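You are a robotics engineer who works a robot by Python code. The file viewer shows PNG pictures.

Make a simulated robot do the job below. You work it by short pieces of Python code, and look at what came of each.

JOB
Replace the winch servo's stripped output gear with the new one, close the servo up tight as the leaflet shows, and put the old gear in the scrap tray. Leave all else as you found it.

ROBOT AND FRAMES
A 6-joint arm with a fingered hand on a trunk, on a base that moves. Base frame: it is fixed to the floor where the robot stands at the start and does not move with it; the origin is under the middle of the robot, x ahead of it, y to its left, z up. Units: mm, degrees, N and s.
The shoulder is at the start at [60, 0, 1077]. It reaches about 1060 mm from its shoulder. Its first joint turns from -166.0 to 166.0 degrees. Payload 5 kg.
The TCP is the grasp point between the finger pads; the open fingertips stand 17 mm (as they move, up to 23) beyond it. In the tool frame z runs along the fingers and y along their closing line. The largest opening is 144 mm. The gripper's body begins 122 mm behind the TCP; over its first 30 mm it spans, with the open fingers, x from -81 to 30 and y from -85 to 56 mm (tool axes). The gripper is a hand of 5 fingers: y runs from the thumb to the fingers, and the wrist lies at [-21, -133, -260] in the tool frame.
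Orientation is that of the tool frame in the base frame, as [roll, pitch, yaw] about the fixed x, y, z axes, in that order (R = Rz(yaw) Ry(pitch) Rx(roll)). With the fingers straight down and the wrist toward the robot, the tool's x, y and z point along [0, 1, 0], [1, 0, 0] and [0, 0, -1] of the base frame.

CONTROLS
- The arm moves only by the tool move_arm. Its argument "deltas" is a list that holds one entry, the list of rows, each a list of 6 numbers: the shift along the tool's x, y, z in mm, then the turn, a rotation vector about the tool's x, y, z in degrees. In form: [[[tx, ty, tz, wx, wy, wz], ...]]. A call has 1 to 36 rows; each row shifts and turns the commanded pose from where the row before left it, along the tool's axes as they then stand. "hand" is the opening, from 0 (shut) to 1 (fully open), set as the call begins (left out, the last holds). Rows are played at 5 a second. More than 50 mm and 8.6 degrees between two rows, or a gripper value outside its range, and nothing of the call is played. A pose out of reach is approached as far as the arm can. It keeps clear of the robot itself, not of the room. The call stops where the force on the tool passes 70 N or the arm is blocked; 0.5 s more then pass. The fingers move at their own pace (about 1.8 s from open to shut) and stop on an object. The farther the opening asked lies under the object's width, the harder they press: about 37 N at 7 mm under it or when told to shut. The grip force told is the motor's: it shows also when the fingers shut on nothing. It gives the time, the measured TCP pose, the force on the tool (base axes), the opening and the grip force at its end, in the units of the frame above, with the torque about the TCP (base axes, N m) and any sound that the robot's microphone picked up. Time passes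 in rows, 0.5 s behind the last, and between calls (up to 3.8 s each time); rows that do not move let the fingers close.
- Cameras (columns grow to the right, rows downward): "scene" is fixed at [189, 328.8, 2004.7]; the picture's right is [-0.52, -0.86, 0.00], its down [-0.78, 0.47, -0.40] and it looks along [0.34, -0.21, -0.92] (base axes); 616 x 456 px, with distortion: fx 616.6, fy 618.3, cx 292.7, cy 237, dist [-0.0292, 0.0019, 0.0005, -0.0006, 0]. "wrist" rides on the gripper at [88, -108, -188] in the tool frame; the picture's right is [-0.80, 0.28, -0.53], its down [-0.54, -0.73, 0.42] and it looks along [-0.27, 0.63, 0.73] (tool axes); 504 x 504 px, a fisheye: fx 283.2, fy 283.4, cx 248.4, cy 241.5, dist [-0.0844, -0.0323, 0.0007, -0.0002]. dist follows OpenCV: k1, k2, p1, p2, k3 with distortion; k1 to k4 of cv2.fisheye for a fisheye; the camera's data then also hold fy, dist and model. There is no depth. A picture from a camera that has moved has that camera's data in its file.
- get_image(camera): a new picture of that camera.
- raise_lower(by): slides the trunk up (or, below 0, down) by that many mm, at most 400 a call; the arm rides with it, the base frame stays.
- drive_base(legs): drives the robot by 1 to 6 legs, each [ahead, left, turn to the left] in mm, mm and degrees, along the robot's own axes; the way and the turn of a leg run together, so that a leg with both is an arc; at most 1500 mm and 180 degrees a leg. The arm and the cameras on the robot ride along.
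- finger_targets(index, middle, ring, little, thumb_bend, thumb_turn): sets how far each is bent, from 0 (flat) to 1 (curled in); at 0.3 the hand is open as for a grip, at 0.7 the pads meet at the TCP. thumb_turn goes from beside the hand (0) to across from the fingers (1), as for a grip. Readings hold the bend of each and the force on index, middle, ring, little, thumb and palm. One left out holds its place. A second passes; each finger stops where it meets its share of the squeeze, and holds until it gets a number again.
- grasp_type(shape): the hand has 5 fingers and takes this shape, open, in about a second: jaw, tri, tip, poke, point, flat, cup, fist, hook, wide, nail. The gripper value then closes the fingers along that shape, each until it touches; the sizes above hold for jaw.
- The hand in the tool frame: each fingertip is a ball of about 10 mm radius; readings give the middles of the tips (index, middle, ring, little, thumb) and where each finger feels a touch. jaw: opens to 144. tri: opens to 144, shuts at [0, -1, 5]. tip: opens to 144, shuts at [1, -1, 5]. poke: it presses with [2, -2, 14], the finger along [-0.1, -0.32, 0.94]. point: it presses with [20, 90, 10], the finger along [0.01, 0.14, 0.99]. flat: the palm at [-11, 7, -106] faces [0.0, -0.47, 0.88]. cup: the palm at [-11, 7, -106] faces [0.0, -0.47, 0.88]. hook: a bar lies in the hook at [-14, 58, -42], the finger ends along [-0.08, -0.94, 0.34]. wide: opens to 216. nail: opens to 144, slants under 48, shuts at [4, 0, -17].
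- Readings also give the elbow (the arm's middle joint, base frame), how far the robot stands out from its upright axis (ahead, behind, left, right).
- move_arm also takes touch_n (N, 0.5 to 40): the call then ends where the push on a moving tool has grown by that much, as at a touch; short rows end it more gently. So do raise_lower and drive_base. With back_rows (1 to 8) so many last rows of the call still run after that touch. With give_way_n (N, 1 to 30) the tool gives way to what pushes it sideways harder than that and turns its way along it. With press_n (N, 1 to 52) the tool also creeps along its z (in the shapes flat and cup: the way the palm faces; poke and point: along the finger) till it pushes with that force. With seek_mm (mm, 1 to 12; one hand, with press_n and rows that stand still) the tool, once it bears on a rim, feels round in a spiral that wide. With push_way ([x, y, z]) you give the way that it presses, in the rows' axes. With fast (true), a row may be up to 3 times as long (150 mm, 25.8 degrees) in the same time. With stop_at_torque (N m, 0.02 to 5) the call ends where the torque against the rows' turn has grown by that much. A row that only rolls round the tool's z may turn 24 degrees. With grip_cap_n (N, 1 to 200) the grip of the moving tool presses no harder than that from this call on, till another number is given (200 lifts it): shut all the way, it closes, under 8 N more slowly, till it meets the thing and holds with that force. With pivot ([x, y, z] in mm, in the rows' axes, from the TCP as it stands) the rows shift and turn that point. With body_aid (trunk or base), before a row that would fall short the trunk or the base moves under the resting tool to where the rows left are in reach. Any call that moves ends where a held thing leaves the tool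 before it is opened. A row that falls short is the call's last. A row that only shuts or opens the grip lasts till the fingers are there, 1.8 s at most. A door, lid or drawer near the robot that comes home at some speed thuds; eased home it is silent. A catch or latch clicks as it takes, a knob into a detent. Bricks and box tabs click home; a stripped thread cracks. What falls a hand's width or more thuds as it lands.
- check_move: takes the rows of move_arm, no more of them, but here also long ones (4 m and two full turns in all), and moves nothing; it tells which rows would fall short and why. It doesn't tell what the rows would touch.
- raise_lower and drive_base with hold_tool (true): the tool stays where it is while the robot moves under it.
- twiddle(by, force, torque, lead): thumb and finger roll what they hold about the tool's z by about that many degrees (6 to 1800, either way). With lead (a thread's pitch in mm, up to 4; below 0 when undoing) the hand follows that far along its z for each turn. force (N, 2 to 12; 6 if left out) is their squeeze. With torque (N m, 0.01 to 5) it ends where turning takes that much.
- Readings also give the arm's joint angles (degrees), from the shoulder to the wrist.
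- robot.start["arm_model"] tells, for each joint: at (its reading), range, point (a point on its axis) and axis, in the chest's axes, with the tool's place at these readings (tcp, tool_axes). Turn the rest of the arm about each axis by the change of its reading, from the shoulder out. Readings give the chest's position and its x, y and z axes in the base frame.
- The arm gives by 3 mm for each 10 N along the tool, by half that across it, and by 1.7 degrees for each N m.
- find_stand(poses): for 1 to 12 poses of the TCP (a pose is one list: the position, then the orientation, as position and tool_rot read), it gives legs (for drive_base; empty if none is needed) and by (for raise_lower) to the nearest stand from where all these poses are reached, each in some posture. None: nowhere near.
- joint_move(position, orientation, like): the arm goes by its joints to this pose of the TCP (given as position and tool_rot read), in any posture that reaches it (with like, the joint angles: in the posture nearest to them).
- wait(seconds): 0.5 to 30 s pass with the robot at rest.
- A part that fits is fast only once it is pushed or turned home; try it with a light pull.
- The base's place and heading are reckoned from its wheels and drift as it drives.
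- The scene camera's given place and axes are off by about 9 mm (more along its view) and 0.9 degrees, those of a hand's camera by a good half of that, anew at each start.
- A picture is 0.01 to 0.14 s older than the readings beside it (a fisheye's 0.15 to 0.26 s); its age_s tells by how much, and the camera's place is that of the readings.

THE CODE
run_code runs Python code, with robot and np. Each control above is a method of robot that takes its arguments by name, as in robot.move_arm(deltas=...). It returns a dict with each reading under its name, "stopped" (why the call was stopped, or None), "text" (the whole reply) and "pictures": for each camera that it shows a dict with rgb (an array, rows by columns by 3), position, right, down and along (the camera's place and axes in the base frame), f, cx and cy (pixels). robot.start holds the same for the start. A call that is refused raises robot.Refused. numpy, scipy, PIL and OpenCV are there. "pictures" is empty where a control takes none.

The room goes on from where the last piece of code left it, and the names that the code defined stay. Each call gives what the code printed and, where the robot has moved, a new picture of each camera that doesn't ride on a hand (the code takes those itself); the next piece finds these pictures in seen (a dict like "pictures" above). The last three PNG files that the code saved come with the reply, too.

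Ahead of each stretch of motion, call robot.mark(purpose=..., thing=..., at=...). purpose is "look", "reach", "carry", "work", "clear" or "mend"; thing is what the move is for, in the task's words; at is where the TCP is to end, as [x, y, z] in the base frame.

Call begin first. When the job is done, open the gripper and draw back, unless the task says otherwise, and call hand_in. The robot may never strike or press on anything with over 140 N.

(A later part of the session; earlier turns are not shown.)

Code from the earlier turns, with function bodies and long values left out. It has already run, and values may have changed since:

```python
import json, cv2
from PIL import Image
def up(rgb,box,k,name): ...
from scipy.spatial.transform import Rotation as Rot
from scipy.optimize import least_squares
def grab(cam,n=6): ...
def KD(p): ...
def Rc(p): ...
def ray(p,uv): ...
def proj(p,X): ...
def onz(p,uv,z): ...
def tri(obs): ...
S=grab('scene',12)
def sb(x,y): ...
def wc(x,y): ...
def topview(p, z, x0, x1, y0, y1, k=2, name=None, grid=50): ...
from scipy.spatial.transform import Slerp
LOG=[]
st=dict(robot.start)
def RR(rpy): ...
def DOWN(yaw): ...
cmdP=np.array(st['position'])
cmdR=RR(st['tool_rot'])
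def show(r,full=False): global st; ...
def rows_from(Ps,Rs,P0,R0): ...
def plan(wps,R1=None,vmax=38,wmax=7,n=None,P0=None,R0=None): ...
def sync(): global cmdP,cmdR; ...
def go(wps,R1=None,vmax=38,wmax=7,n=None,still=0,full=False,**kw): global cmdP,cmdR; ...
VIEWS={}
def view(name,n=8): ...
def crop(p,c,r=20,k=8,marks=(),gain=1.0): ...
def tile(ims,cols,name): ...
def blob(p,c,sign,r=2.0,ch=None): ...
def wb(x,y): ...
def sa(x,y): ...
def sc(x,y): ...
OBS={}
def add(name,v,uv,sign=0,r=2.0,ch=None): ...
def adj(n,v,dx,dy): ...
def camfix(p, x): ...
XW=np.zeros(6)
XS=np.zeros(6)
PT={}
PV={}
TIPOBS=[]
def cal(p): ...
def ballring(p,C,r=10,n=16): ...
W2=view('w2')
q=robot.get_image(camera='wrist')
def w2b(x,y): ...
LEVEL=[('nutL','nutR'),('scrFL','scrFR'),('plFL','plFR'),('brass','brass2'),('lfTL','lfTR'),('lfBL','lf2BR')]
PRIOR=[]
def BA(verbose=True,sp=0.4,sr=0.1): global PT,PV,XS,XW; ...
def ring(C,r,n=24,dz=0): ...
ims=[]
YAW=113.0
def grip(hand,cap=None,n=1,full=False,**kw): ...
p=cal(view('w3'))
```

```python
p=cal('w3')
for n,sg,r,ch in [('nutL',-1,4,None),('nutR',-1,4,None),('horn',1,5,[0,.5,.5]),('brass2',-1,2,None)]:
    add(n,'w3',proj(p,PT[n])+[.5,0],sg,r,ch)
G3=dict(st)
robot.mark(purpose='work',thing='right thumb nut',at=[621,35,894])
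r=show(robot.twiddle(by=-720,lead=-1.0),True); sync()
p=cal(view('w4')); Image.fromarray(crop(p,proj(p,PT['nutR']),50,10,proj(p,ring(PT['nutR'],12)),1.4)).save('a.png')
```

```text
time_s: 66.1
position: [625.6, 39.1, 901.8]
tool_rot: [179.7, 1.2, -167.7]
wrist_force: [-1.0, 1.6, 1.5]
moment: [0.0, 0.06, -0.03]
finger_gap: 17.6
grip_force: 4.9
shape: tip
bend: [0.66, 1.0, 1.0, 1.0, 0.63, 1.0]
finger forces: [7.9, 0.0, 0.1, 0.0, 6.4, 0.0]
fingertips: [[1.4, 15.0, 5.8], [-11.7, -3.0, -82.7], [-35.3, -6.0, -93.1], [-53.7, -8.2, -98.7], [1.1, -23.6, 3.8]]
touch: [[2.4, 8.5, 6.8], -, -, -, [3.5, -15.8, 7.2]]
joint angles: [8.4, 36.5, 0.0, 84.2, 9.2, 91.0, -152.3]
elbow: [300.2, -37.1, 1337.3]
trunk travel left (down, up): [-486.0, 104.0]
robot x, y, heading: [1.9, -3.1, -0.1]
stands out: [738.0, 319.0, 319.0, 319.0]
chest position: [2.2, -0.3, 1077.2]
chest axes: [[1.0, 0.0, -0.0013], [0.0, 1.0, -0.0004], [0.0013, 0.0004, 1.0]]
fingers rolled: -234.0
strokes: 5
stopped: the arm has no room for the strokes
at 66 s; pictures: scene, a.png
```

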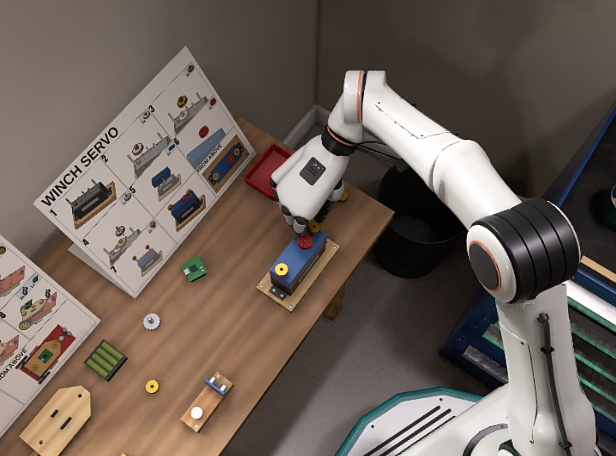

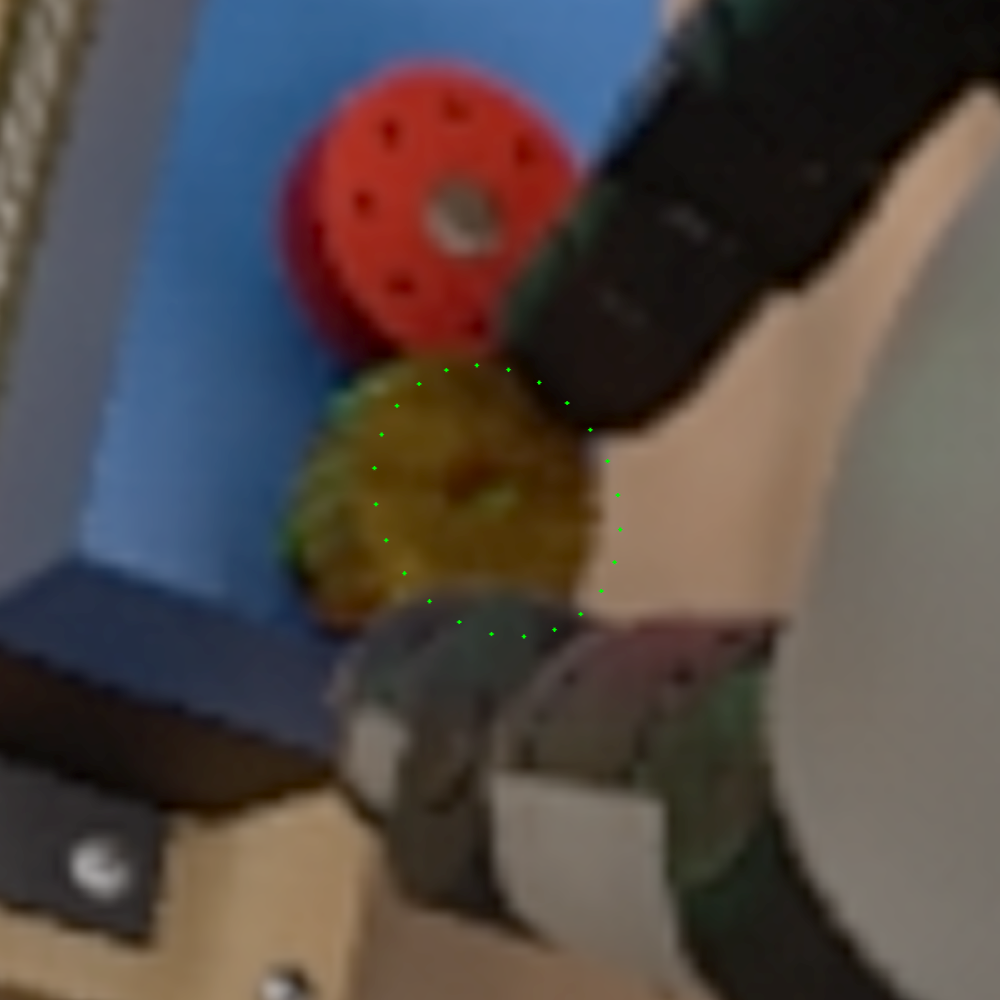

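```python
W4=view('w4'); p=cal(W4)
up(W4['rgb'],(0,0,504,504),2,'a.png')
Image.fromarray(crop(p,proj(p,PT['nutR']),60,9,[proj(p,PT[n]) for n in PT],1.6)).save('b.png')
for sgn in(1,-1):
    print(robot.check_move(deltas=[[[0,0,0,0,0,sgn*8.]]*24])['text'])
```

```text
every row is in reach
fingertips at the last pose, as now bent (base frame): [[627.0, 24.0, 894.0], [612.0, 40.0, 983.0], [588.0, 43.0, 992.0], [571.0, 45.0, 999.0], [627.0, 63.0, 896.0]]
would fall short: row 4, 5, 6, 7, 8, 9, 10, 11, 12, 13, 14, 15, 16, 17, 18, 19, 20, 21, 22, 23, 24 (row 4: joint 6 at its end (1 is at the shoulder); short by 1.0 mm and 9.0 degrees; another posture of the arm reaches the last pose; with body_aid the robot looks for a place from which the rows are in reach)
fingertips at the last pose, as now bent (base frame): [[633.0, 25.0, 894.0], [612.0, 35.0, 983.0], [589.0, 28.0, 992.0], [572.0, 23.0, 999.0], [617.0, 61.0, 896.0]]
at 66 s; pictures: scene, a.png, b.png
```

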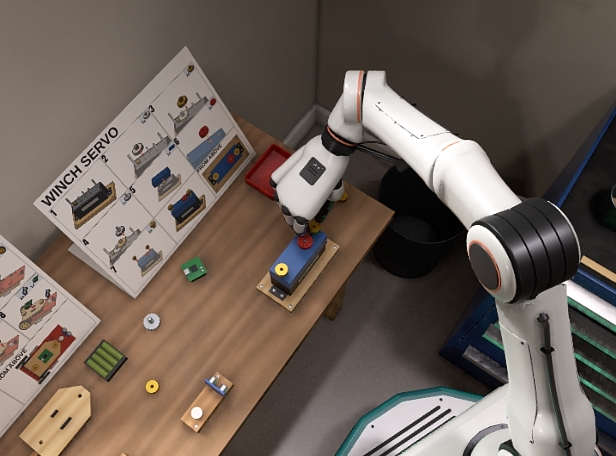

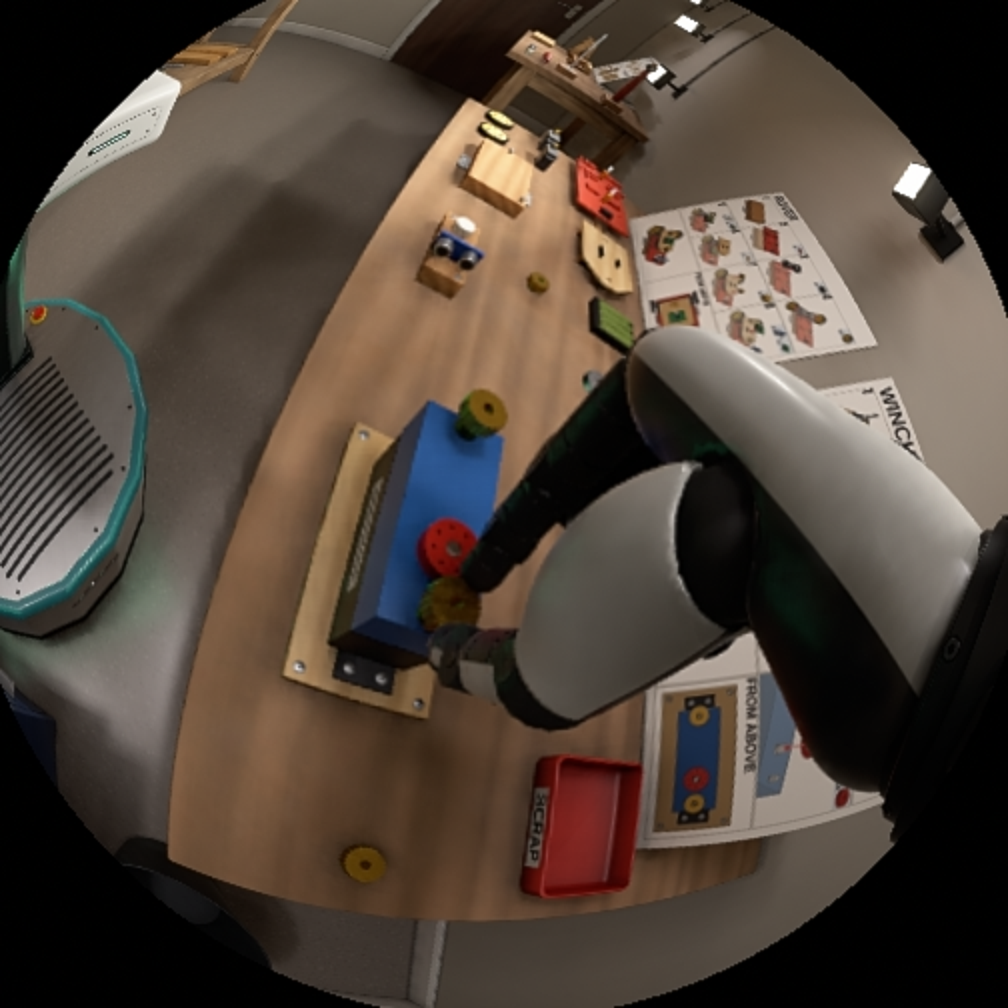

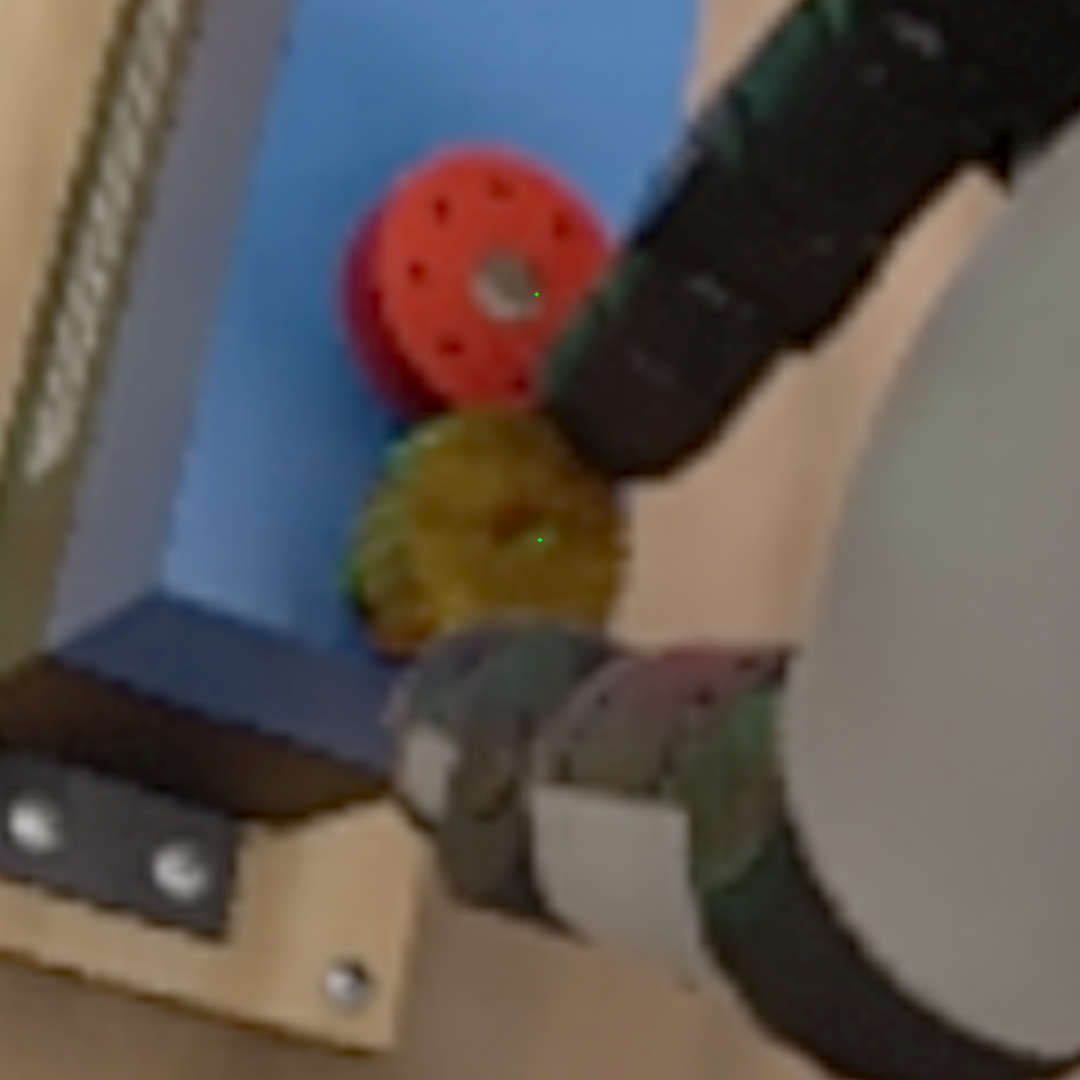

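```python
p=cal('w4'); c=proj(p,PT['nutR'])
def cb(x,y,c=c,r=60,k=9): return (c[0]-r+(x+.5)/k,c[1]-r+(y+.5)/k)
add('horn','w4',cb(506,287)); add('scrFR','w4',cb(347,983)); add('plFR','w4',cb(391,1048)); add('covFL','w4',wc(428,400))
add('nutL','w4',wc(485,409),-1,2.5); add('brass','w4',wc(366,865),-1,2.5); add('brass2','w4',wc(538,279),-1,1.5); add('scrFL','w4',wc(364,434)); add('plFL','w4',wc(357,422)); add('tabC','w4',wc(168,858)); add('lfTL','w4',wc(891,378))
tile([crop(W4,OBS[n]['w4'],8,11,[OBS[n]['w4']],1.5) for n in OBS if 'w4' in OBS[n]]+[crop(VIEWS['w3'],OBS[n]['w3'],8,11,[OBS[n]['w3']],1.5) for n in OBS if 'w3' in OBS[n]],6,'a.png')
print([n for n in OBS if 'w4' in OBS[n]])
BA()
```

```text
['nutL', 'scrFL', 'scrFR', 'brass', 'brass2', 'lfTL', 'tabC', 'plFR', 'plFL', 'horn', 'covFL']
XW [0.4, -0.09, -0.28, 6.33, 3.24, 0.45] [0.24, 0.15, 0.18, 0.97, 1.16, 1.62] 
XS [0.53, -0.69, 0.3, -0.36, -1.46, 16.86] cost 626.5818726595888
nutL [579.8 135.3 891.1] [1.  0.7 2. ] {}
nutR [622.7  34.9 891.1] [1.2 0.7 2. ] {}
scrFL [536.4 144.4 788.6] [1.3 0.9 2.4] {'w4': [0.1, 0.7]}
scrFR [599.5  -3.1 788.5] [1.5 0.8 2.4] {'w1': [0.5, -0.1], 'w4': [-59.0, -18.6]}
brass [693.2 -82.2 792.5] [1.9 1.  2.6] {}
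brass2 [536.7 455.6 792.4] [1.9 2.1 2.6] {}
chip [712.8 274.1 788.8] [1.9 1.5 2.6] {}
lfTR [1027.9   83.9 1044.1] [2.7 1.9 2. ] {}
lfBL [721.  409.2 781.6] [2.1 2.1 2.7] {'w0': [-0.7, 0.0], 'w2': [0.2, -1.0]}
lfTL [ 857.3  469.1 1044.1] [2.5 2.5 2. ] {'w4': [0.5, -0.2]}
tabC [ 604.5 -163.4  779.6] [1.8 1.1 2.6] {}
lf2BR [714.3 488.6 781.7] [2.3 2.5 2.7] {}
plFR [596.3 -13.7 788.8] [1.5 0.8 2.5] {'w1': [0.5, -0.2], 'w2': [0.2, -0.5], 'w4': [-71.4, -20.9]}
plFL [526.5 147.4 788.9] [1.3 0.9 2.5] {'S': [0.0, 0.5], 'w0': [-0.3, -0.5], 'w1': [-0.1, -0.6]}
horn [611.4  63.2 878.8] [1.  0.6 1.9] {}
covFL [554.4 133.  866.6] [1.1 0.8 2.2] {'w0': [-0.6, -0.4]}
at 66 s; pictures: a.png
```

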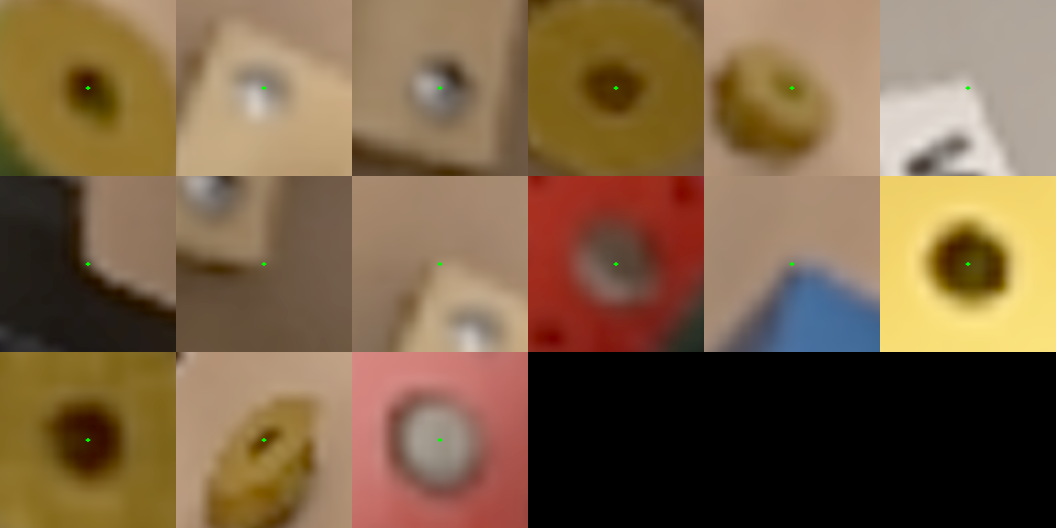

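```python
add('scrFR','w4',wc(299.5,666.5)); add('plFR','w4',wc(283,677)); adj('covFL','w4',4,-2); adj('scrFL','w4',-2,3); adj('tabC','w4',-3,2)
BA(); print(PV)
p=cal('w4'); uv=cb(521,528)
for z in(891,892,893,894,895): print(z,onz(p,uv,z))
AM=robot.start['arm_model']
def fk(q,chest=np.array([1.8,0,1077.])):
    R=np.eye(3); t=np.zeros(3)
    for i in range(7):
        a=np.array(AM['axis'][i]); 
        if np.linalg.norm(a)<.5: continue
        Ri=Rot.from_rotvec(a/np.linalg.norm(a)*np.radians(q[i]-AM['at'][i])).as_matrix(); pt=np.array(AM['point'][i])
        t=t+R@(pt-Ri@pt); R=R@Ri
    return R@np.array(AM['tcp'])+t+chest, R@np.array(AM['tool_axes']).T
def ik(P,R,q0,chest=np.array([1.8,0,1077.])):
    ii=[0,1,3,4,5,6]
    def f(x):
        q=np.zeros(7); q[ii]=x; p,r=fk(q,chest); return np.r_[p-P,Rot.from_matrix(r@R.as_matrix().T).as_rotvec()*300]
    s=least_squares(f,np.array(q0)[ii]); q=np.zeros(7); q[ii]=s.x; return q,np.abs(s.fun).max()
print(fk(st['joint angles'])[0],st['position'])
for P in([622,35,891],[580,135,891]):
    q=np.array(st['joint angles'])
    for yaw in list(range(210,20,-10)):
        q,e=ik(np.array(P,float),DOWN(yaw),q); print(yaw,q,round(e,2))
```

```text
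XW [0.41, -0.05, -0.32, 6.16, 3.31, 0.71] [0.24, 0.15, 0.18, 0.96, 1.17, 1.65] 
XS [0.58, -0.67, 0.27, -0.69, -0.35, 18.27] cost 63.28545555585461
nutL [579.9 135.1 891. ] [1.1 0.7 2. ] {}
nutR [622.9  34.8 891. ] [1.2 0.7 2. ] {}
scrFL [536.7 144.1 788.6] [1.3 0.9 2.3] {}
scrFR [599.6  -3.2 788.5] [1.5 0.8 2.3] {}
brass [693.8 -81.9 792.4] [2.  1.  2.6] {}
brass2 [536.7 454.9 792.4] [1.9 2.1 2.6] {}
chip [712.6 273.8 789. ] [1.9 1.5 2.6] {}
lfTR [1027.3   84.1 1044.4] [2.7 1.9 2. ] {}
lfBL [720.8 408.6 781.7] [2.1 2.1 2.7] {'w0': [-0.6, 0.0], 'w2': [0.2, -1.0]}
lfTL [ 856.2  468.7 1044.3] [2.5 2.4 2. ] {'w4': [0.5, -0.1]}
tabC [ 605.1 -163.8  779.2] [1.9 1.2 2.6] {'w0': [0.5, -0.0]}
lf2BR [714.  487.9 781.8] [2.3 2.5 2.7] {}
plFR [596.1 -14.1 788.7] [1.5 0.8 2.4] {'w0': [-0.1, 0.6], 'w4': [0.1, -0.6]}
plFL [526.8 147.2 788.7] [1.3 0.9 2.4] {'S': [-0.0, 0.6], 'w0': [-0.3, -0.6], 'w1': [-0.1, -0.6]}
horn [611.5  63.1 878.8] [1.1 0.7 1.9] {}
covFL [554.6 132.8 866.9] [1.1 0.8 2.1] {'w0': [-0.6, -0.6]}
{'w0': array([ 0.2, -0.1,  0. ,  0.1, -0.1, -0.4]), 'w1': array([-0.1, -0.1, -0.2,  0. , -0.1,  0.4]), 'w2': array([ 0.1,  0.1, -0. ,  0.3,  0.1, -0.2]), 'w3': array([ 0. , -0.1,  0. , -0.1,  0.1, -0.1]), 'w4': array([-0.6,  0.7,  0.8, -0.1,  0.1,  0.6])}
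891 [623.5  35.2 891. ]
892 [623.2  34.6 892. ]
893 [622.9  34.  893. ]
894 [622.6  33.3 894. ]
895 [622.3  32.7 895. ]
[625.9  38.5 902.8] [625.6, 39.1, 901.8]
210 [   6.2   42.8    0.    75.3   -3.7  104.4 -167.3] 0.0
200 [   7.6   40.     0.    80.2    3.3   96.9 -158.5] 0.0
190 [   8.7   36.9    0.    85.3   10.    89.1 -150. ] 0.0
180 [   9.6   33.7    0.    90.5   16.5   81.1 -142. ] 0.0
170 [  10.2   30.5    0.    95.7   22.7   72.9 -134.2] 0.0
160 [  10.3   27.3    0.   100.8   28.8   64.5 -126.5] 0.0
150 [  10.1   24.2    0.   105.7   34.7   56.  -118.7] 0.0
140 [   9.3   21.2    0.   110.2   40.2   47.3 -110.5] 0.0
130 [   8.1   18.4    0.   114.3   45.    38.5 -101.5] 0.0
120 [  6.3  16.    0.  117.7  48.3  29.5 -90.9] 0.0
110 [  4.   14.    0.  120.5  47.8  20.6 -76.4] 0.0
100 [  1.2  12.6   0.  122.4  35.4  12.5 -50.2] 0.0
90 [ -1.8  11.9   0.  123.4 -10.4   9.    7.3] 0.0
80 [ -5.   11.9   0.  123.5 -50.   14.3  54.1] 0.0
70 [ -8.   12.5   0.  122.6 -62.2  23.   72. ] 0.0
60 [-10.8  13.9   0.  120.7 -65.8  32.2  80.8] 0.0
50 [-13.2  15.8   0.  118.1 -66.5  41.3  86.4] 0.0
40 [-15.   18.1   0.  114.7 -66.1  50.3  90.4] 0.0
30 [-16.4  20.9   0.  110.7 -65.1  59.1  93.7] 0.0
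210 [  -2.9   35.8    0.    87.1    5.1   93.6 -158.3] 0.0
200 [  -1.7   32.9    0.    91.8   11.7   86.2 -150.2] 0.0
190 [  -0.8   29.9    0.    96.7   18.1   78.6 -142.5] 0.0
180 [  -0.2   26.8    0.   101.7   24.4   70.7 -134.9] 0.0
170 [  -0.    23.6    0.   106.5   30.6   62.6 -127.4] 0.0
160 [  -0.3   20.5    0.   111.2   36.6   54.4 -119.8] 0.0
150 [  -1.1   17.6    0.   115.5   42.3   45.9 -111.9] 0.0
140 [  -2.4   14.8    0.   119.4   47.4   37.1 -103.1] 0.0
130 [ -4.4  12.4   0.  122.7  51.1  28.2 -92.7] 0.0
120 [ -6.9  10.5   0.  125.3  51.   19.2 -78.4] 0.0
110 [ -9.8   9.1   0.  127.1  37.7  10.9 -50.9] 0.0
100 [-13.1   8.4   0.  128.  -17.6   7.9  16. ] 0.0
90 [-16.4   8.4   0.  128.  -55.7  14.4  61.1] 0.0
80 [-19.7   9.2   0.  127.  -65.4  23.4  76.4] 0.0
70 [-22.6  10.6   0.  125.1 -67.8  32.7  84.1] 0.0
60 [-25.   12.6   0.  122.4 -67.8  41.8  89.2] 0.0
50 [-26.9  15.1   0.  119.  -66.8  50.7  93. ] 0.0
40 [-28.2  17.9   0.  115.1 -65.5  59.2  96.2] 0.0
30 [-28.9  20.8   0.  110.7 -64.   67.4  98.9] 0.0
at 66 s; pictures: none, as the robot has not moved
```

```python
def pnp(v,names=None):
    p=camfix(VIEWS[v],XW); names=[n for n in OBS if v in OBS[n] and n in PT] if names is None else names
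    X=np.array([PT[n] for n in names]); U=np.array([OBS[n][v] for n in names])
    s=least_squares(lambda x:(proj(camfix(p,x),X)-U).ravel(),np.zeros(6),loss='soft_l1',f_scale=.4)
    R=Rc(p); w=s.x[:3]@R; t=s.x[3:]@R
    print(v,'rot base',np.round(w,2).tolist(),'cam shift',t,'tcp shift',t+np.cross(np.radians(w),VIEWS[v]['tcp']-p['position']),'rms',np.sqrt(np.mean(s.fun**2)).round(2))
for v in('w0','w1','w2','w4'): pnp(v)
for v in('w0','w1','w2','w3','w4'):
    p=VIEWS[v]; print(v,RR(p['rot']).inv().apply(p['position']-p['tcp']),np.round(RR(p['rot']).inv().apply(Rc(p)),3).tolist())
BA(False,sp=1.0,sr=0.3); print(PV); print(PT['nutR'],PT['nutL'],PT['horn'],PT['tabC'])
```

```text
w0 rot base [0.08, 0.02, 0.18] cam shift [ 0.1 -0.7  2.5] tcp shift [ 0.3 -0.1  2.4] rms 0.26
w1 rot base [-0.18, 0.25, 0.17] cam shift [1.2 0.1 0.3] tcp shift [ 0.5 -0.1 -0.2] rms 0.21
w2 rot base [0.01, -0.21, 0.07] cam shift [-0.4 -0.6  0.2] tcp shift [ 0.4 -0.4  0.7] rms 0.22
w4 rot base [0.18, -0.3, -1.25] cam shift [-0.6  0.4 -1. ] tcp shift [ 3.1 -0.3 -0.3] rms 0.21
w0 [  86.9 -107.3 -188.2] [[-0.797, 0.281, -0.534], [-0.54, -0.727, 0.424], [-0.269, 0.627, 0.731]]
w1 [  87.5 -108.4 -189.4] [[-0.796, 0.282, -0.535], [-0.542, -0.725, 0.424], [-0.269, 0.628, 0.73]]
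w2 [  89.  -107.  -188.2] [[-0.797, 0.283, -0.534], [-0.543, -0.724, 0.426], [-0.266, 0.629, 0.73]]
w3 [  87.1 -106.6 -188.8] [[-0.797, 0.283, -0.534], [-0.542, -0.726, 0.423], [-0.268, 0.626, 0.732]]
w4 [  87.4 -107.9 -187.9] [[-0.797, 0.285, -0.532], [-0.542, -0.726, 0.423], [-0.266, 0.626, 0.734]]
XW [0.22, -0.06, -0.17, 6.11, 2.22, 0.3] [0.26, 0.21, 0.25, 1.07, 1.32, 1.93] 
XS [0.49, -0.59, 0.4, -2.87, -1.92, 17.73] cost 41.05185925189156
{'w0': array([ 0.2, -0.1, -0.1,  0.5,  0. , -1.3]), 'w1': array([-0.1, -0.1, -0.3,  0.3, -0.6,  0.6]), 'w2': array([ 0.2,  0.1, -0.1,  0.2,  0.4, -0.4]), 'w3': array([ 0.1, -0.1, -0. , -0.2,  0.1, -0.1]), 'w4': array([-0.5,  0.8,  0.8, -0.3,  0.2,  1.6])}
[622.6  35.5 891.4] [579.9 136.  891.4] [611.2  63.8 879.2] [ 603.9 -162.8  779.8]
at 66 s; pictures: none, as the robot has not moved
```

```python
def brief(r,tag=''):
    print(tag,r['stopped'] or '',r['time_s'],r['position'],r['tool_rot'],'F',r.get('mean force',r['wrist_force']),'M',r['moment'],'gap',r['finger_gap'],'ff',r['finger forces'][0],r['finger forces'][4],'tips',r['fingertips'][0],r['fingertips'][4],'touch',r.get('touch'),{k:v for k,v in r.items() if 'sound' in k or 'heard' in k})
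KNOWN={'stopped','time_s','position','tool_rot','wrist_force','moment','finger_gap','grip_force','finger forces','text','pictures','shape','bend','joint angles','elbow','trunk travel left (down, up)','robot x, y, heading','stands out','chest position','chest axes','fingertips','touch','mean force',"joints allow a turn about the tool's z of"}
def show(r,full=False):
    global st
    st=r; LOG.append(r)
    if full: print(r['text']); return r
    t=r.get('touch'); 
    print(r['stopped'] or '',r['time_s'],r['position'],r['tool_rot'],'F',r.get('mean force',r['wrist_force']),'M',r['moment'],'gap',r['finger_gap'],'ff',r['finger forces'][:5] if r['shape']!='tip' else (r['finger forces'][0],r['finger forces'][4]),
          ('tips %s %s touch %s'%(r['fingertips'][0],r['fingertips'][4],t)) if t else '',{k:v for k,v in r.items() if k not in KNOWN} or '')
    return r
OFF=np.array([1.0,-1.0,0])
def arc(C,z1,yaw1,step=7.5,still=0,tail=(),lead_in=0,**kw):
    # turn about the vertical through C (xy), ending level at height z1
    global cmdP,cmdR
    C=np.array(C[:2],float); R1=DOWN(yaw1); ang=(cmdR.inv()*R1).magnitude()*180/np.pi
    n=max(2,int(np.ceil(1.25*ang/step))); t=np.arange(1,n+1)/n; u=.5*t+.5*(3*t**2-2*t**3)
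    sl=Slerp([0,1],Rot.concatenate([cmdR,R1])); Rs=[sl(min(x,1)) for x in u]
    c0=cmdP+cmdR.apply(OFF); c1=np.r_[C,z1]
    Ps=[c0+(c1-c0)*x-R.apply(OFF) for x,R in zip(u,Rs)]
    for dz in tail: Ps.append(Ps[-1]+[0,0,dz]); Rs.append(Rs[-1])
    r=show(robot.move_arm(deltas=[[[0.]*6]*lead_in+rows_from(Ps,Rs,cmdP,cmdR)+[[0.]*6]*still],**kw))
    if r['stopped']: sync()
    else: cmdP,cmdR=np.array(Ps[-1]),Rs[-1]
    return r
print(repr(st.get('touch')))
CR=np.array([620.6,33.9])
robot.mark(purpose='work',thing='right thumb nut',at=[621,34,895.5])
arc(CR,895.5,113,hand=0.25,lead_in=2)
grip(0,8,2)
p=cal(view('w5')); Image.fromarray(crop(p,proj(p,PT['nutR']),50,10,proj(p,ring(PT['nutR'],12)),1.4)).save('a.png')
```

```text
[[2.4, 8.5, 6.8], None, None, None, [3.5, -15.8, 7.2]]
 70.6 [623.1, 33.2, 893.4] [179.8, -0.5, 113.1] F [0.7, 0.1, -0.4] M [0.01, 0.01, -0.02] gap 38.1 ff (0.0, 0.0)  
 72.5 [623.6, 33.3, 893.1] [179.8, -0.4, 113.1] F [0.41, -0.15, 0.06] M [0.0, -0.02, -0.02] gap 21.9 ff (6.9, 7.0) tips [1.1, 17.7, 4.9] [-0.3, -23.6, 4.4] touch [[1.6, 11.4, 5.4], None, None, None, [-0.5, -13.6, 4.2]]
at 72 s; pictures: scene, a.png
```

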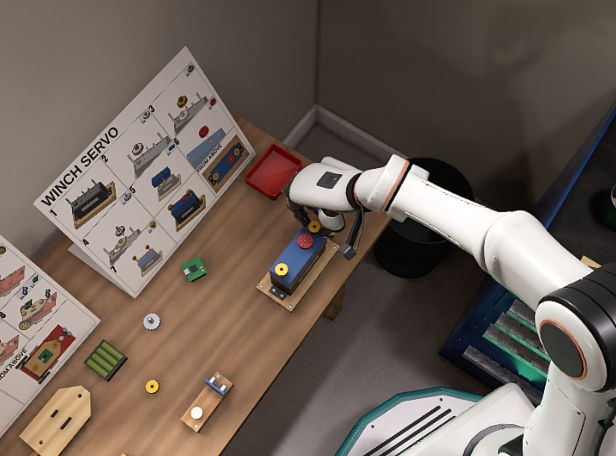

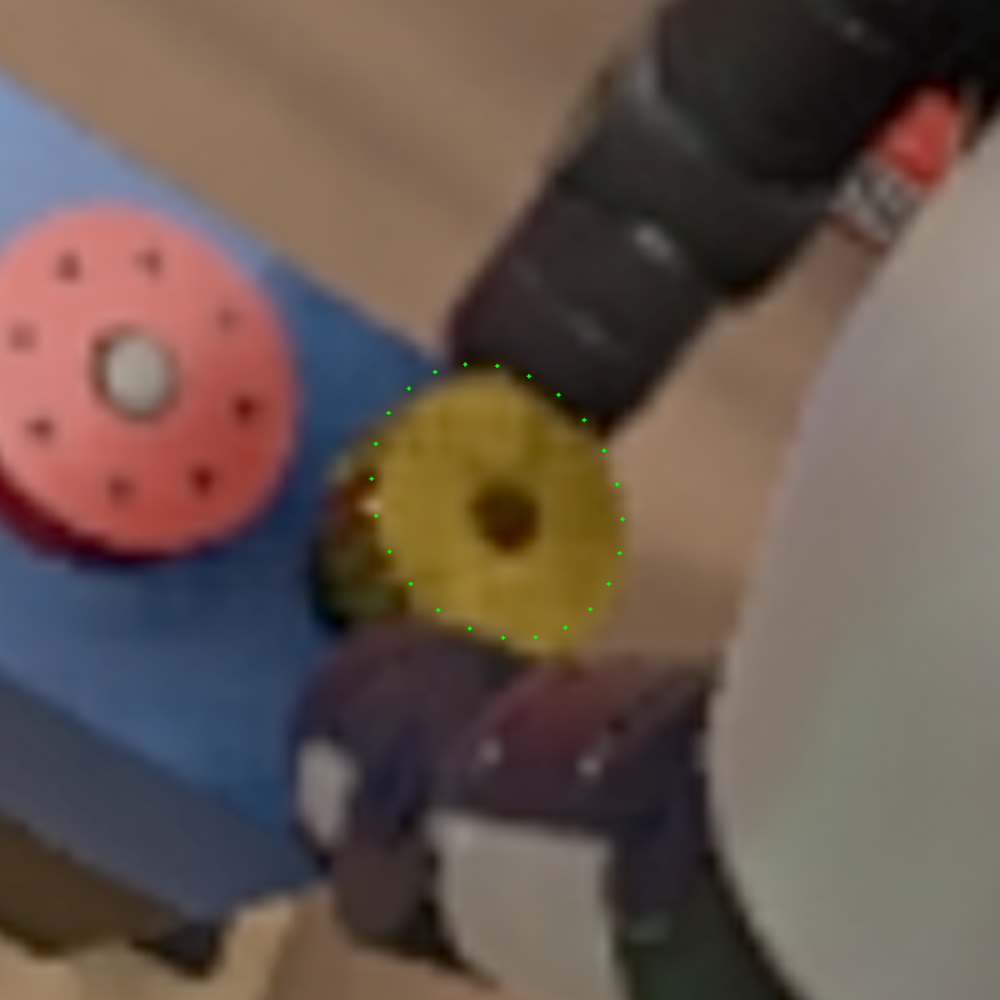

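```python
sync(); CR=(cmdP+cmdR.apply(OFF))[:2]; print(CR)
arc(CR,cmdP[2]+.2,160,still=3)
zR=895.0
arc(CR,zR,113,hand=0.22,lead_in=2)
grip(0,8,2)
arc(CR,zR+.3,200,tail=(.6,.6),still=3)
```

```text
[622.3  33.8]
 74.8 [622.4, 35.1, 893.9] [-179.8, 0.0, 159.9] F [1.08, 1.61, 0.93] M [0.0, -0.01, -0.05] gap 20.3 ff (8.6, 7.0) tips [0.7, 18.4, 6.3] [-0.2, -21.9, 3.7] touch [[2.1, 10.8, 6.3], None, None, None, [0.9, -14.6, 3.7]] 
 78.1 [623.4, 32.4, 896.3] [179.9, -0.1, 112.8] F [0.1, 0.2, -0.4] M [-0.01, -0.01, 0.01] gap 30.2 ff (0.0, 0.0)  
 79.6 [623.2, 32.1, 896.1] [179.9, 0.0, 112.9] F [0.08, -0.1, 0.05] M [0.0, 0.01, 0.02] gap 17.4 ff (7.7, 8.4) tips [0.7, 17.7, 6.0] [0.8, -23.4, 3.9] touch [[0.2, 10.8, 5.4], None, None, None, [0.8, -13.2, 4.3]] 
 83.8 [629.4, 36.6, 899.0] [-179.7, 0.8, -160.7] F [19.73, 6.82, 1.02] M [0.02, -0.26, -0.34] gap 19.3 ff (41.8, 4.8) tips [1.0, 17.3, 4.9] [0.3, -19.9, 2.5] touch [[3.4, 16.4, 10.3], None, None, None, [4.2, -10.8, 4.3]]
at 84 s; pictures: scene
```

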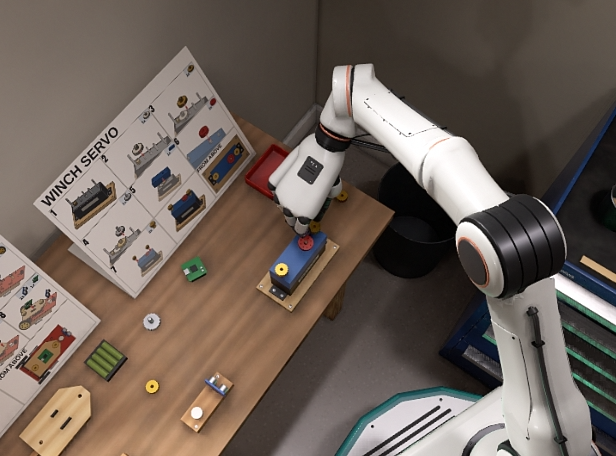

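```python
W6=view('w6'); p=cal(W6)
Image.fromarray(crop(p,proj(p,PT['nutR']),60,9,[proj(p,PT[n]) for n in PT],1.6)).save('b.png')
print(st['text'])
up(seen['scene']['rgb'],(250,150,380,310),6,'a.png')
```

```text
time_s: 83.8
position: [629.4, 36.6, 899.0]
tool_rot: [-179.7, 0.8, -160.7]
wrist_force: [20.0, 6.4, 0.4]
mean force: [19.73, 6.82, 1.02]
moment: [0.02, -0.26, -0.34]
finger_gap: 19.3
grip_force: 7.6
shape: tip
bend: [0.65, 1.0, 1.0, 1.0, 0.64, 1.0]
finger forces: [41.8, 0.0, 0.0, 0.1, 4.8, 0.0]
fingertips: [[1.0, 17.3, 4.9], [-11.8, -2.8, -82.8], [-37.2, -6.8, -93.7], [-52.9, -7.1, -100.0], [0.3, -19.9, 2.5]]
touch: [[3.4, 16.4, 10.3], -, -, -, [4.2, -10.8, 4.3]]
joint angles: [7.6, 39.1, 0.0, 80.0, 3.7, 96.7, -157.9]
elbow: [312.1, -34.0, 1328.2]
joints allow a turn about the tool's z of: [90.0, -10.0]
trunk travel left (down, up): [-486.0, 104.0]
robot x, y, heading: [1.9, -3.1, -0.1]
stands out: [758.0, 319.0, 319.0, 319.0]
chest position: [2.9, 0.5, 1075.8]
chest axes: [[1.0, 0.0, -0.0028], [-0.0001, 1.0, -0.0008], [0.0028, 0.0008, 1.0]]
at 84 s; pictures: b.png, a.png
```

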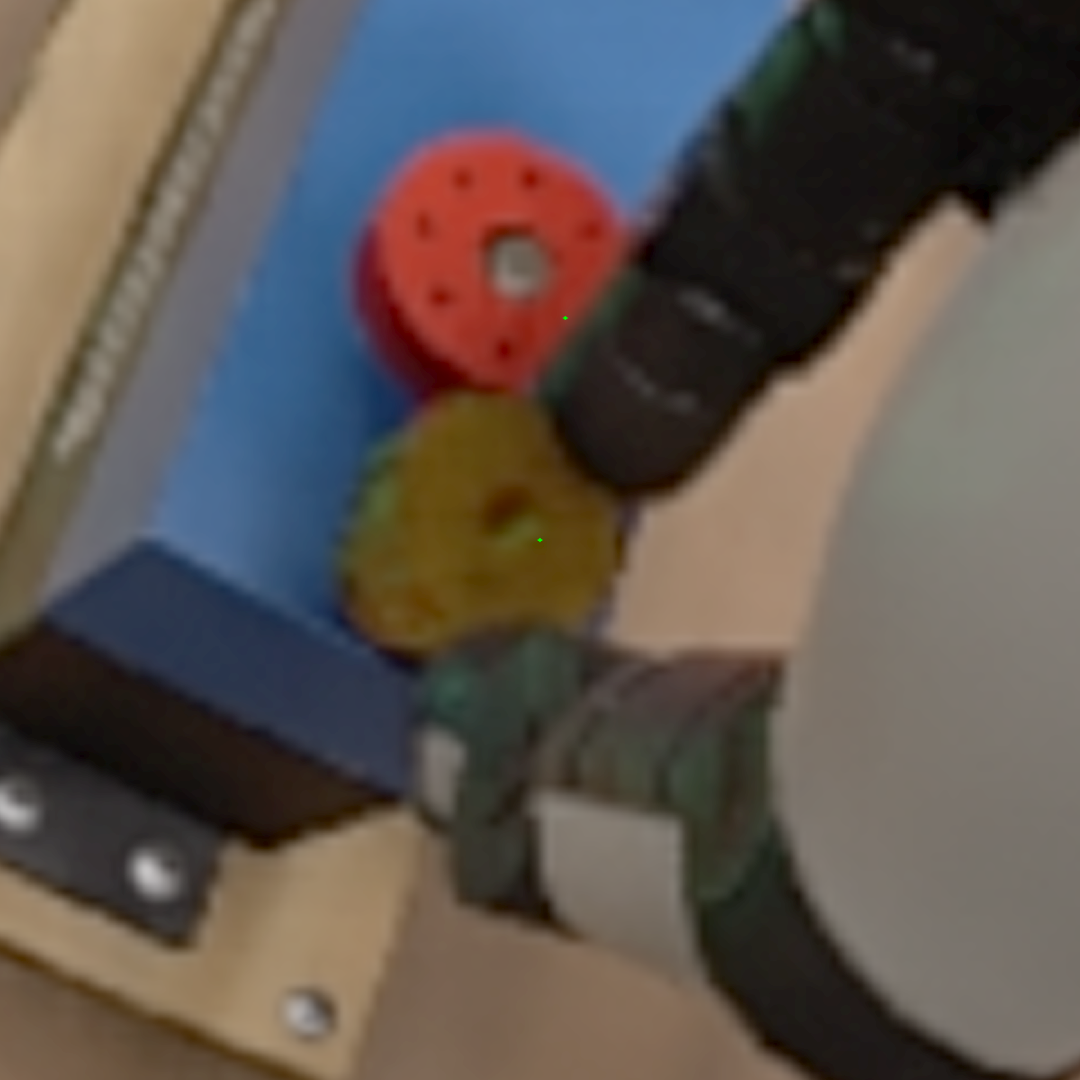

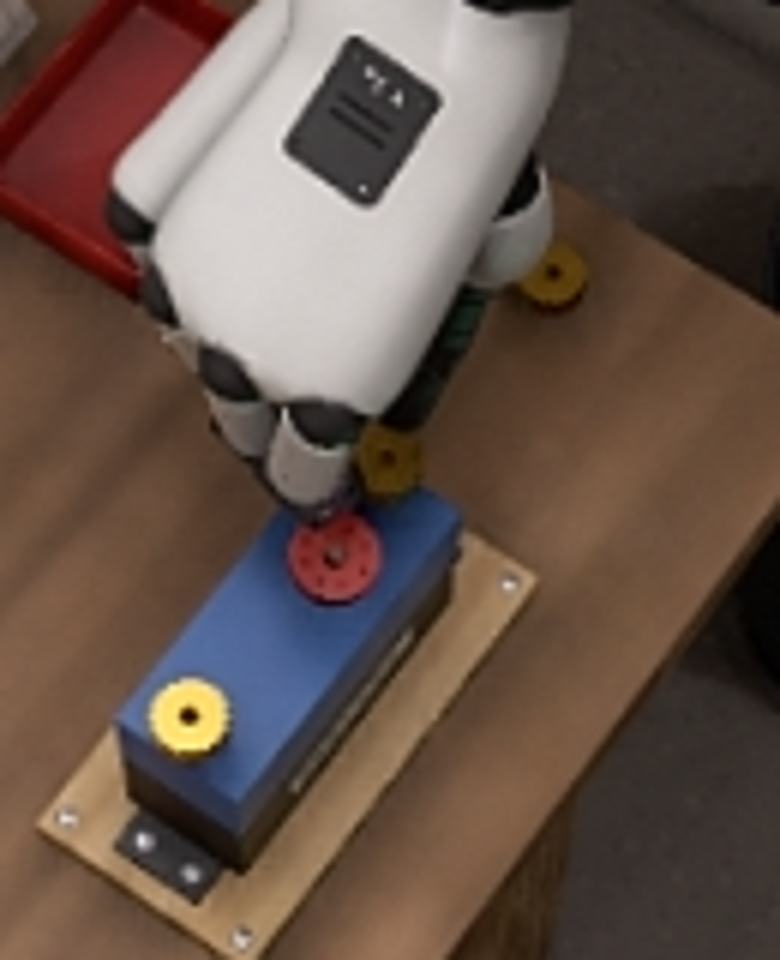

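```python
S2=grab('scene',12)
tile([crop(S,np.array([308,236.]),22,14,gain=1.3),crop(S2,np.array([308,236.]),22,14,gain=1.3)],2,'a.png')
print(OBS['horn']['S'],blob(S2,OBS['horn']['S'],1,3.0,[0,.5,.5]),OBS['nutR']['S'],blob(S2,OBS['nutR']['S'],-1,2.0))
p=cal('w6'); Image.fromarray(crop(p,np.array([230,300.]),170,3.3,[proj(p,PT[n]) for n in PT],1.3)).save('b.png')
```

```text
[305.  240.3] [305.6 241. ] [314.1 226.3] [314.1 225.9]
at 84 s; pictures: a.png, b.png
```

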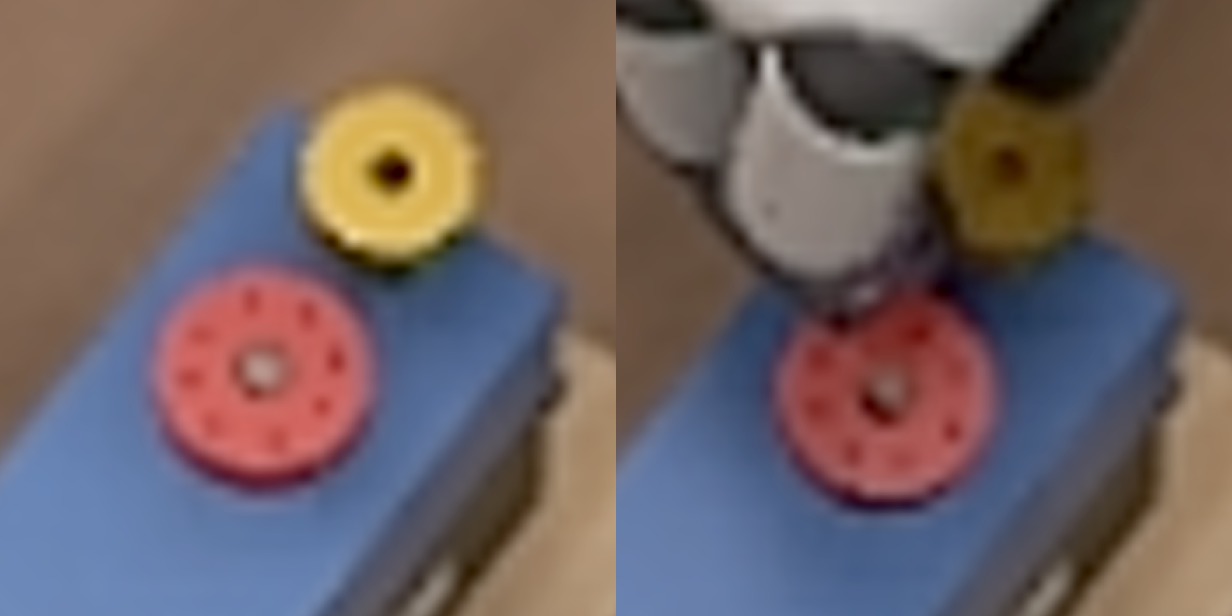

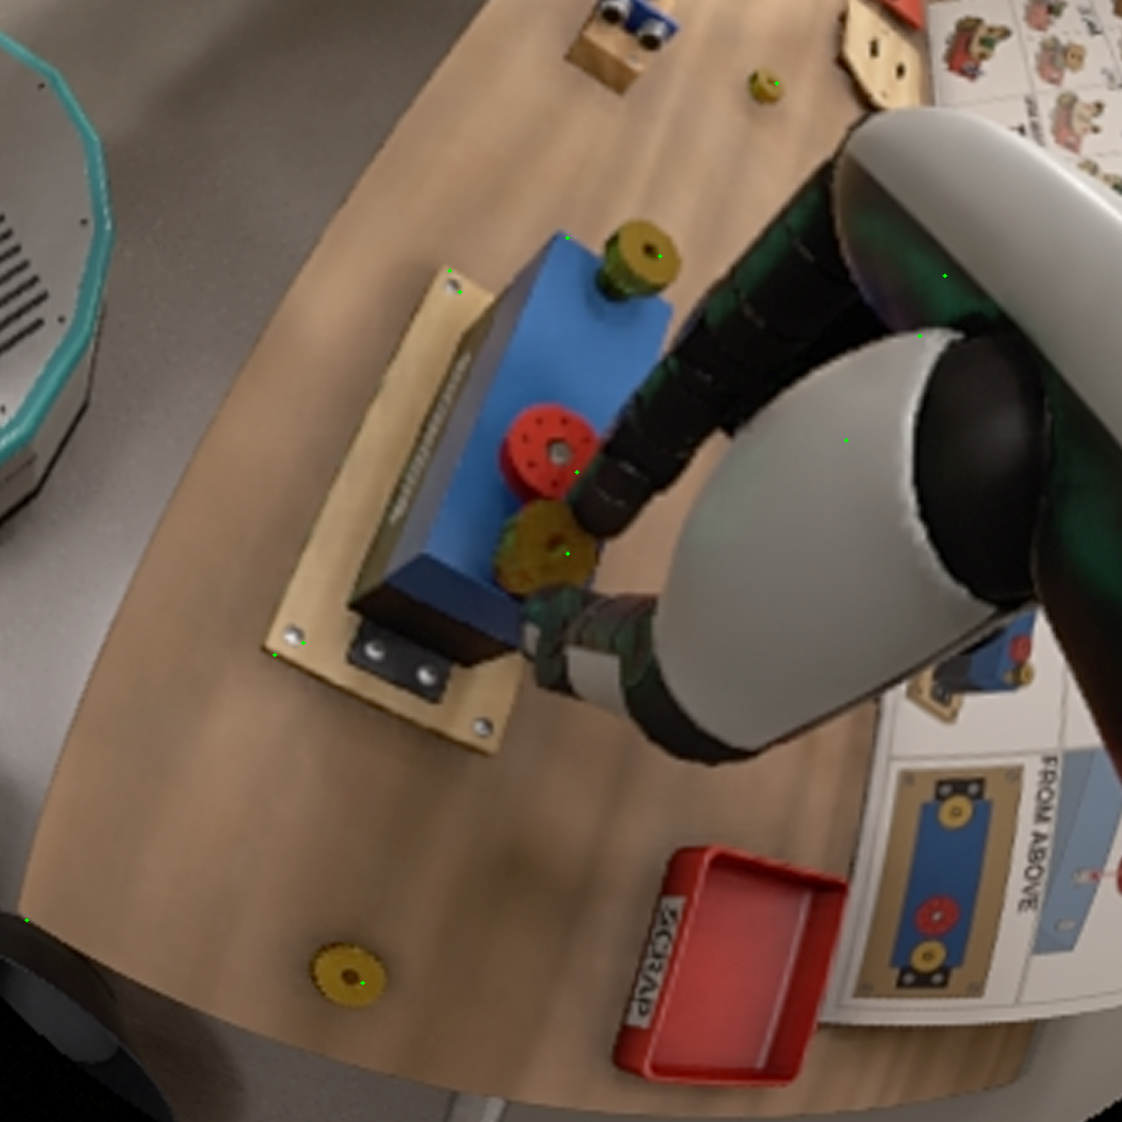

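```python
robot.mark(purpose='mend',thing='right thumb nut',at=[622,35,895.5])
arc(CR,zR+.2,155,still=2)
for dz in(100,0,-100,-200,-300):
  for P in([622,35,893],[580,135,893]):
    q=np.array(st['joint angles']); Q=[]
    for yaw in range(155,64,-10):
        q,e=ik(np.array(P,float),DOWN(yaw),q,np.array([1.8,0,1077.+dz])); Q.append(q)
    Q=np.array(Q); print(dz,P,'first',Q[0],'last',Q[-1],'max step',np.abs(np.diff(Q,axis=0)).max(0),'minJ6',np.abs(Q[:,5]).min().round(1))
S3=grab('scene',12); print(blob(S3,OBS['horn']['S'],1,3.0,[0,.5,.5]))
tile([crop(S,np.array([308,236.]),22,14,gain=1.3),crop(S3,np.array([308,236.]),22,14,gain=1.3)],2,'a.png')
W7=view('w7'); p=cal(W7)
Image.fromarray(crop(p,proj(p,PT['nutR']),60,9,[proj(p,PT[n]) for n in PT],1.6)).save('b.png')
```

```text
86.0 [626.0, 33.6, 896.2] [-179.5, 0.3, 155.0] F [7.63, -2.02, 2.86] M [-0.04, -0.04, 0.04] gap 17.9 ff (8.4, 8.3) tips [1.6, 17.9, 5.9] [-3.2, -20.0, 4.3] touch [[1.7, 10.9, 6.4], None, None, None, [-0.4, -12.4, 3.4]] 
100 [622, 35, 893] first [  10.3   35.7    0.   104.3   41.9   52.2 -131.7] last [  -9.5   25.3    0.   122.8  264.6   23.  -247.5] max step [ 3.1  2.6  0.   4.7 69.8  8.  59.7] minJ6 7.1
100 [580, 135, 893] first [  -0.6   30.     0.   114.4   53.9   42.8 -129.8] last [ -23.8   24.     0.   124.9  271.1   31.6 -246. ] max step [ 3.3  2.3  0.   4.1 54.5  7.7 44.2] minJ6 9.0
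0 [622, 35, 893] first [  10.3   25.5    0.   103.2   31.6   60.5 -122.4] last [ -9.5  12.9   0.  121.7 -64.1  27.7  76.4] max step [ 3.1  3.1  0.   4.7 51.1  9.  60.5] minJ6 10.0
0 [580, 135, 893] first [  -0.6   18.8    0.   113.3   39.2   50.3 -115.7] last [-23.8  11.4   0.  123.8 -67.6  37.5  86.4] max step [ 3.3  2.9  0.   4.1 56.7  9.2 65.8] minJ6 8.5
-100 [622, 35, 893] first [  10.3   18.2    0.    98.3   22.3   71.1 -115.4] last [ -9.5   3.9   0.  116.5 -48.   39.   51.7] max step [ 3.1  3.5  0.   4.7 20.5  8.8 29.1] minJ6 26.2
-100 [580, 135, 893] first [  -0.6   10.6    0.   108.3   27.1   60.9 -105.6] last [-23.8   2.2   0.  118.6 -55.7  48.3  64.8] max step [ 3.3  3.2  0.   4.1 21.2  8.7 29.7] minJ6 25.5
-200 [622, 35, 893] first [  10.3   14.1    0.    89.4   14.1   83.5 -110.6] last [ -9.5  -1.1   0.  107.6 -42.6  53.   35.6] max step [ 3.1  3.7  0.   4.8 13.3  8.8 20.9] minJ6 42.6
-200 [580, 135, 893] first [ -0.6   6.    0.   99.5  17.3  73.4 -99.3] last [-23.8  -3.    0.  109.5 -51.4  61.6  48.7] max step [ 3.3  3.5  0.   4.  13.6  8.4 21.1] minJ6 42.4
-300 [622, 35, 893] first [  10.3   13.8    0.    75.9    6.2   97.8 -107.8] last [ -9.5  -2.2   0.   94.8 -42.3  68.   23.2] max step [ 3.1  4.   0.   5.1 10.4  9.1 17. ] minJ6 59.1
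-300 [580, 135, 893] first [ -0.6   5.1   0.   86.6   8.9  87.4 -95.6] last [-23.8  -4.1   0.   96.8 -51.5  76.   35.2] max step [ 3.3  3.6  0.   4.1 10.5  8.2 17.3] minJ6 59.0
[304.9 239.8]
at 86 s; pictures: scene, a.png, b.png
```

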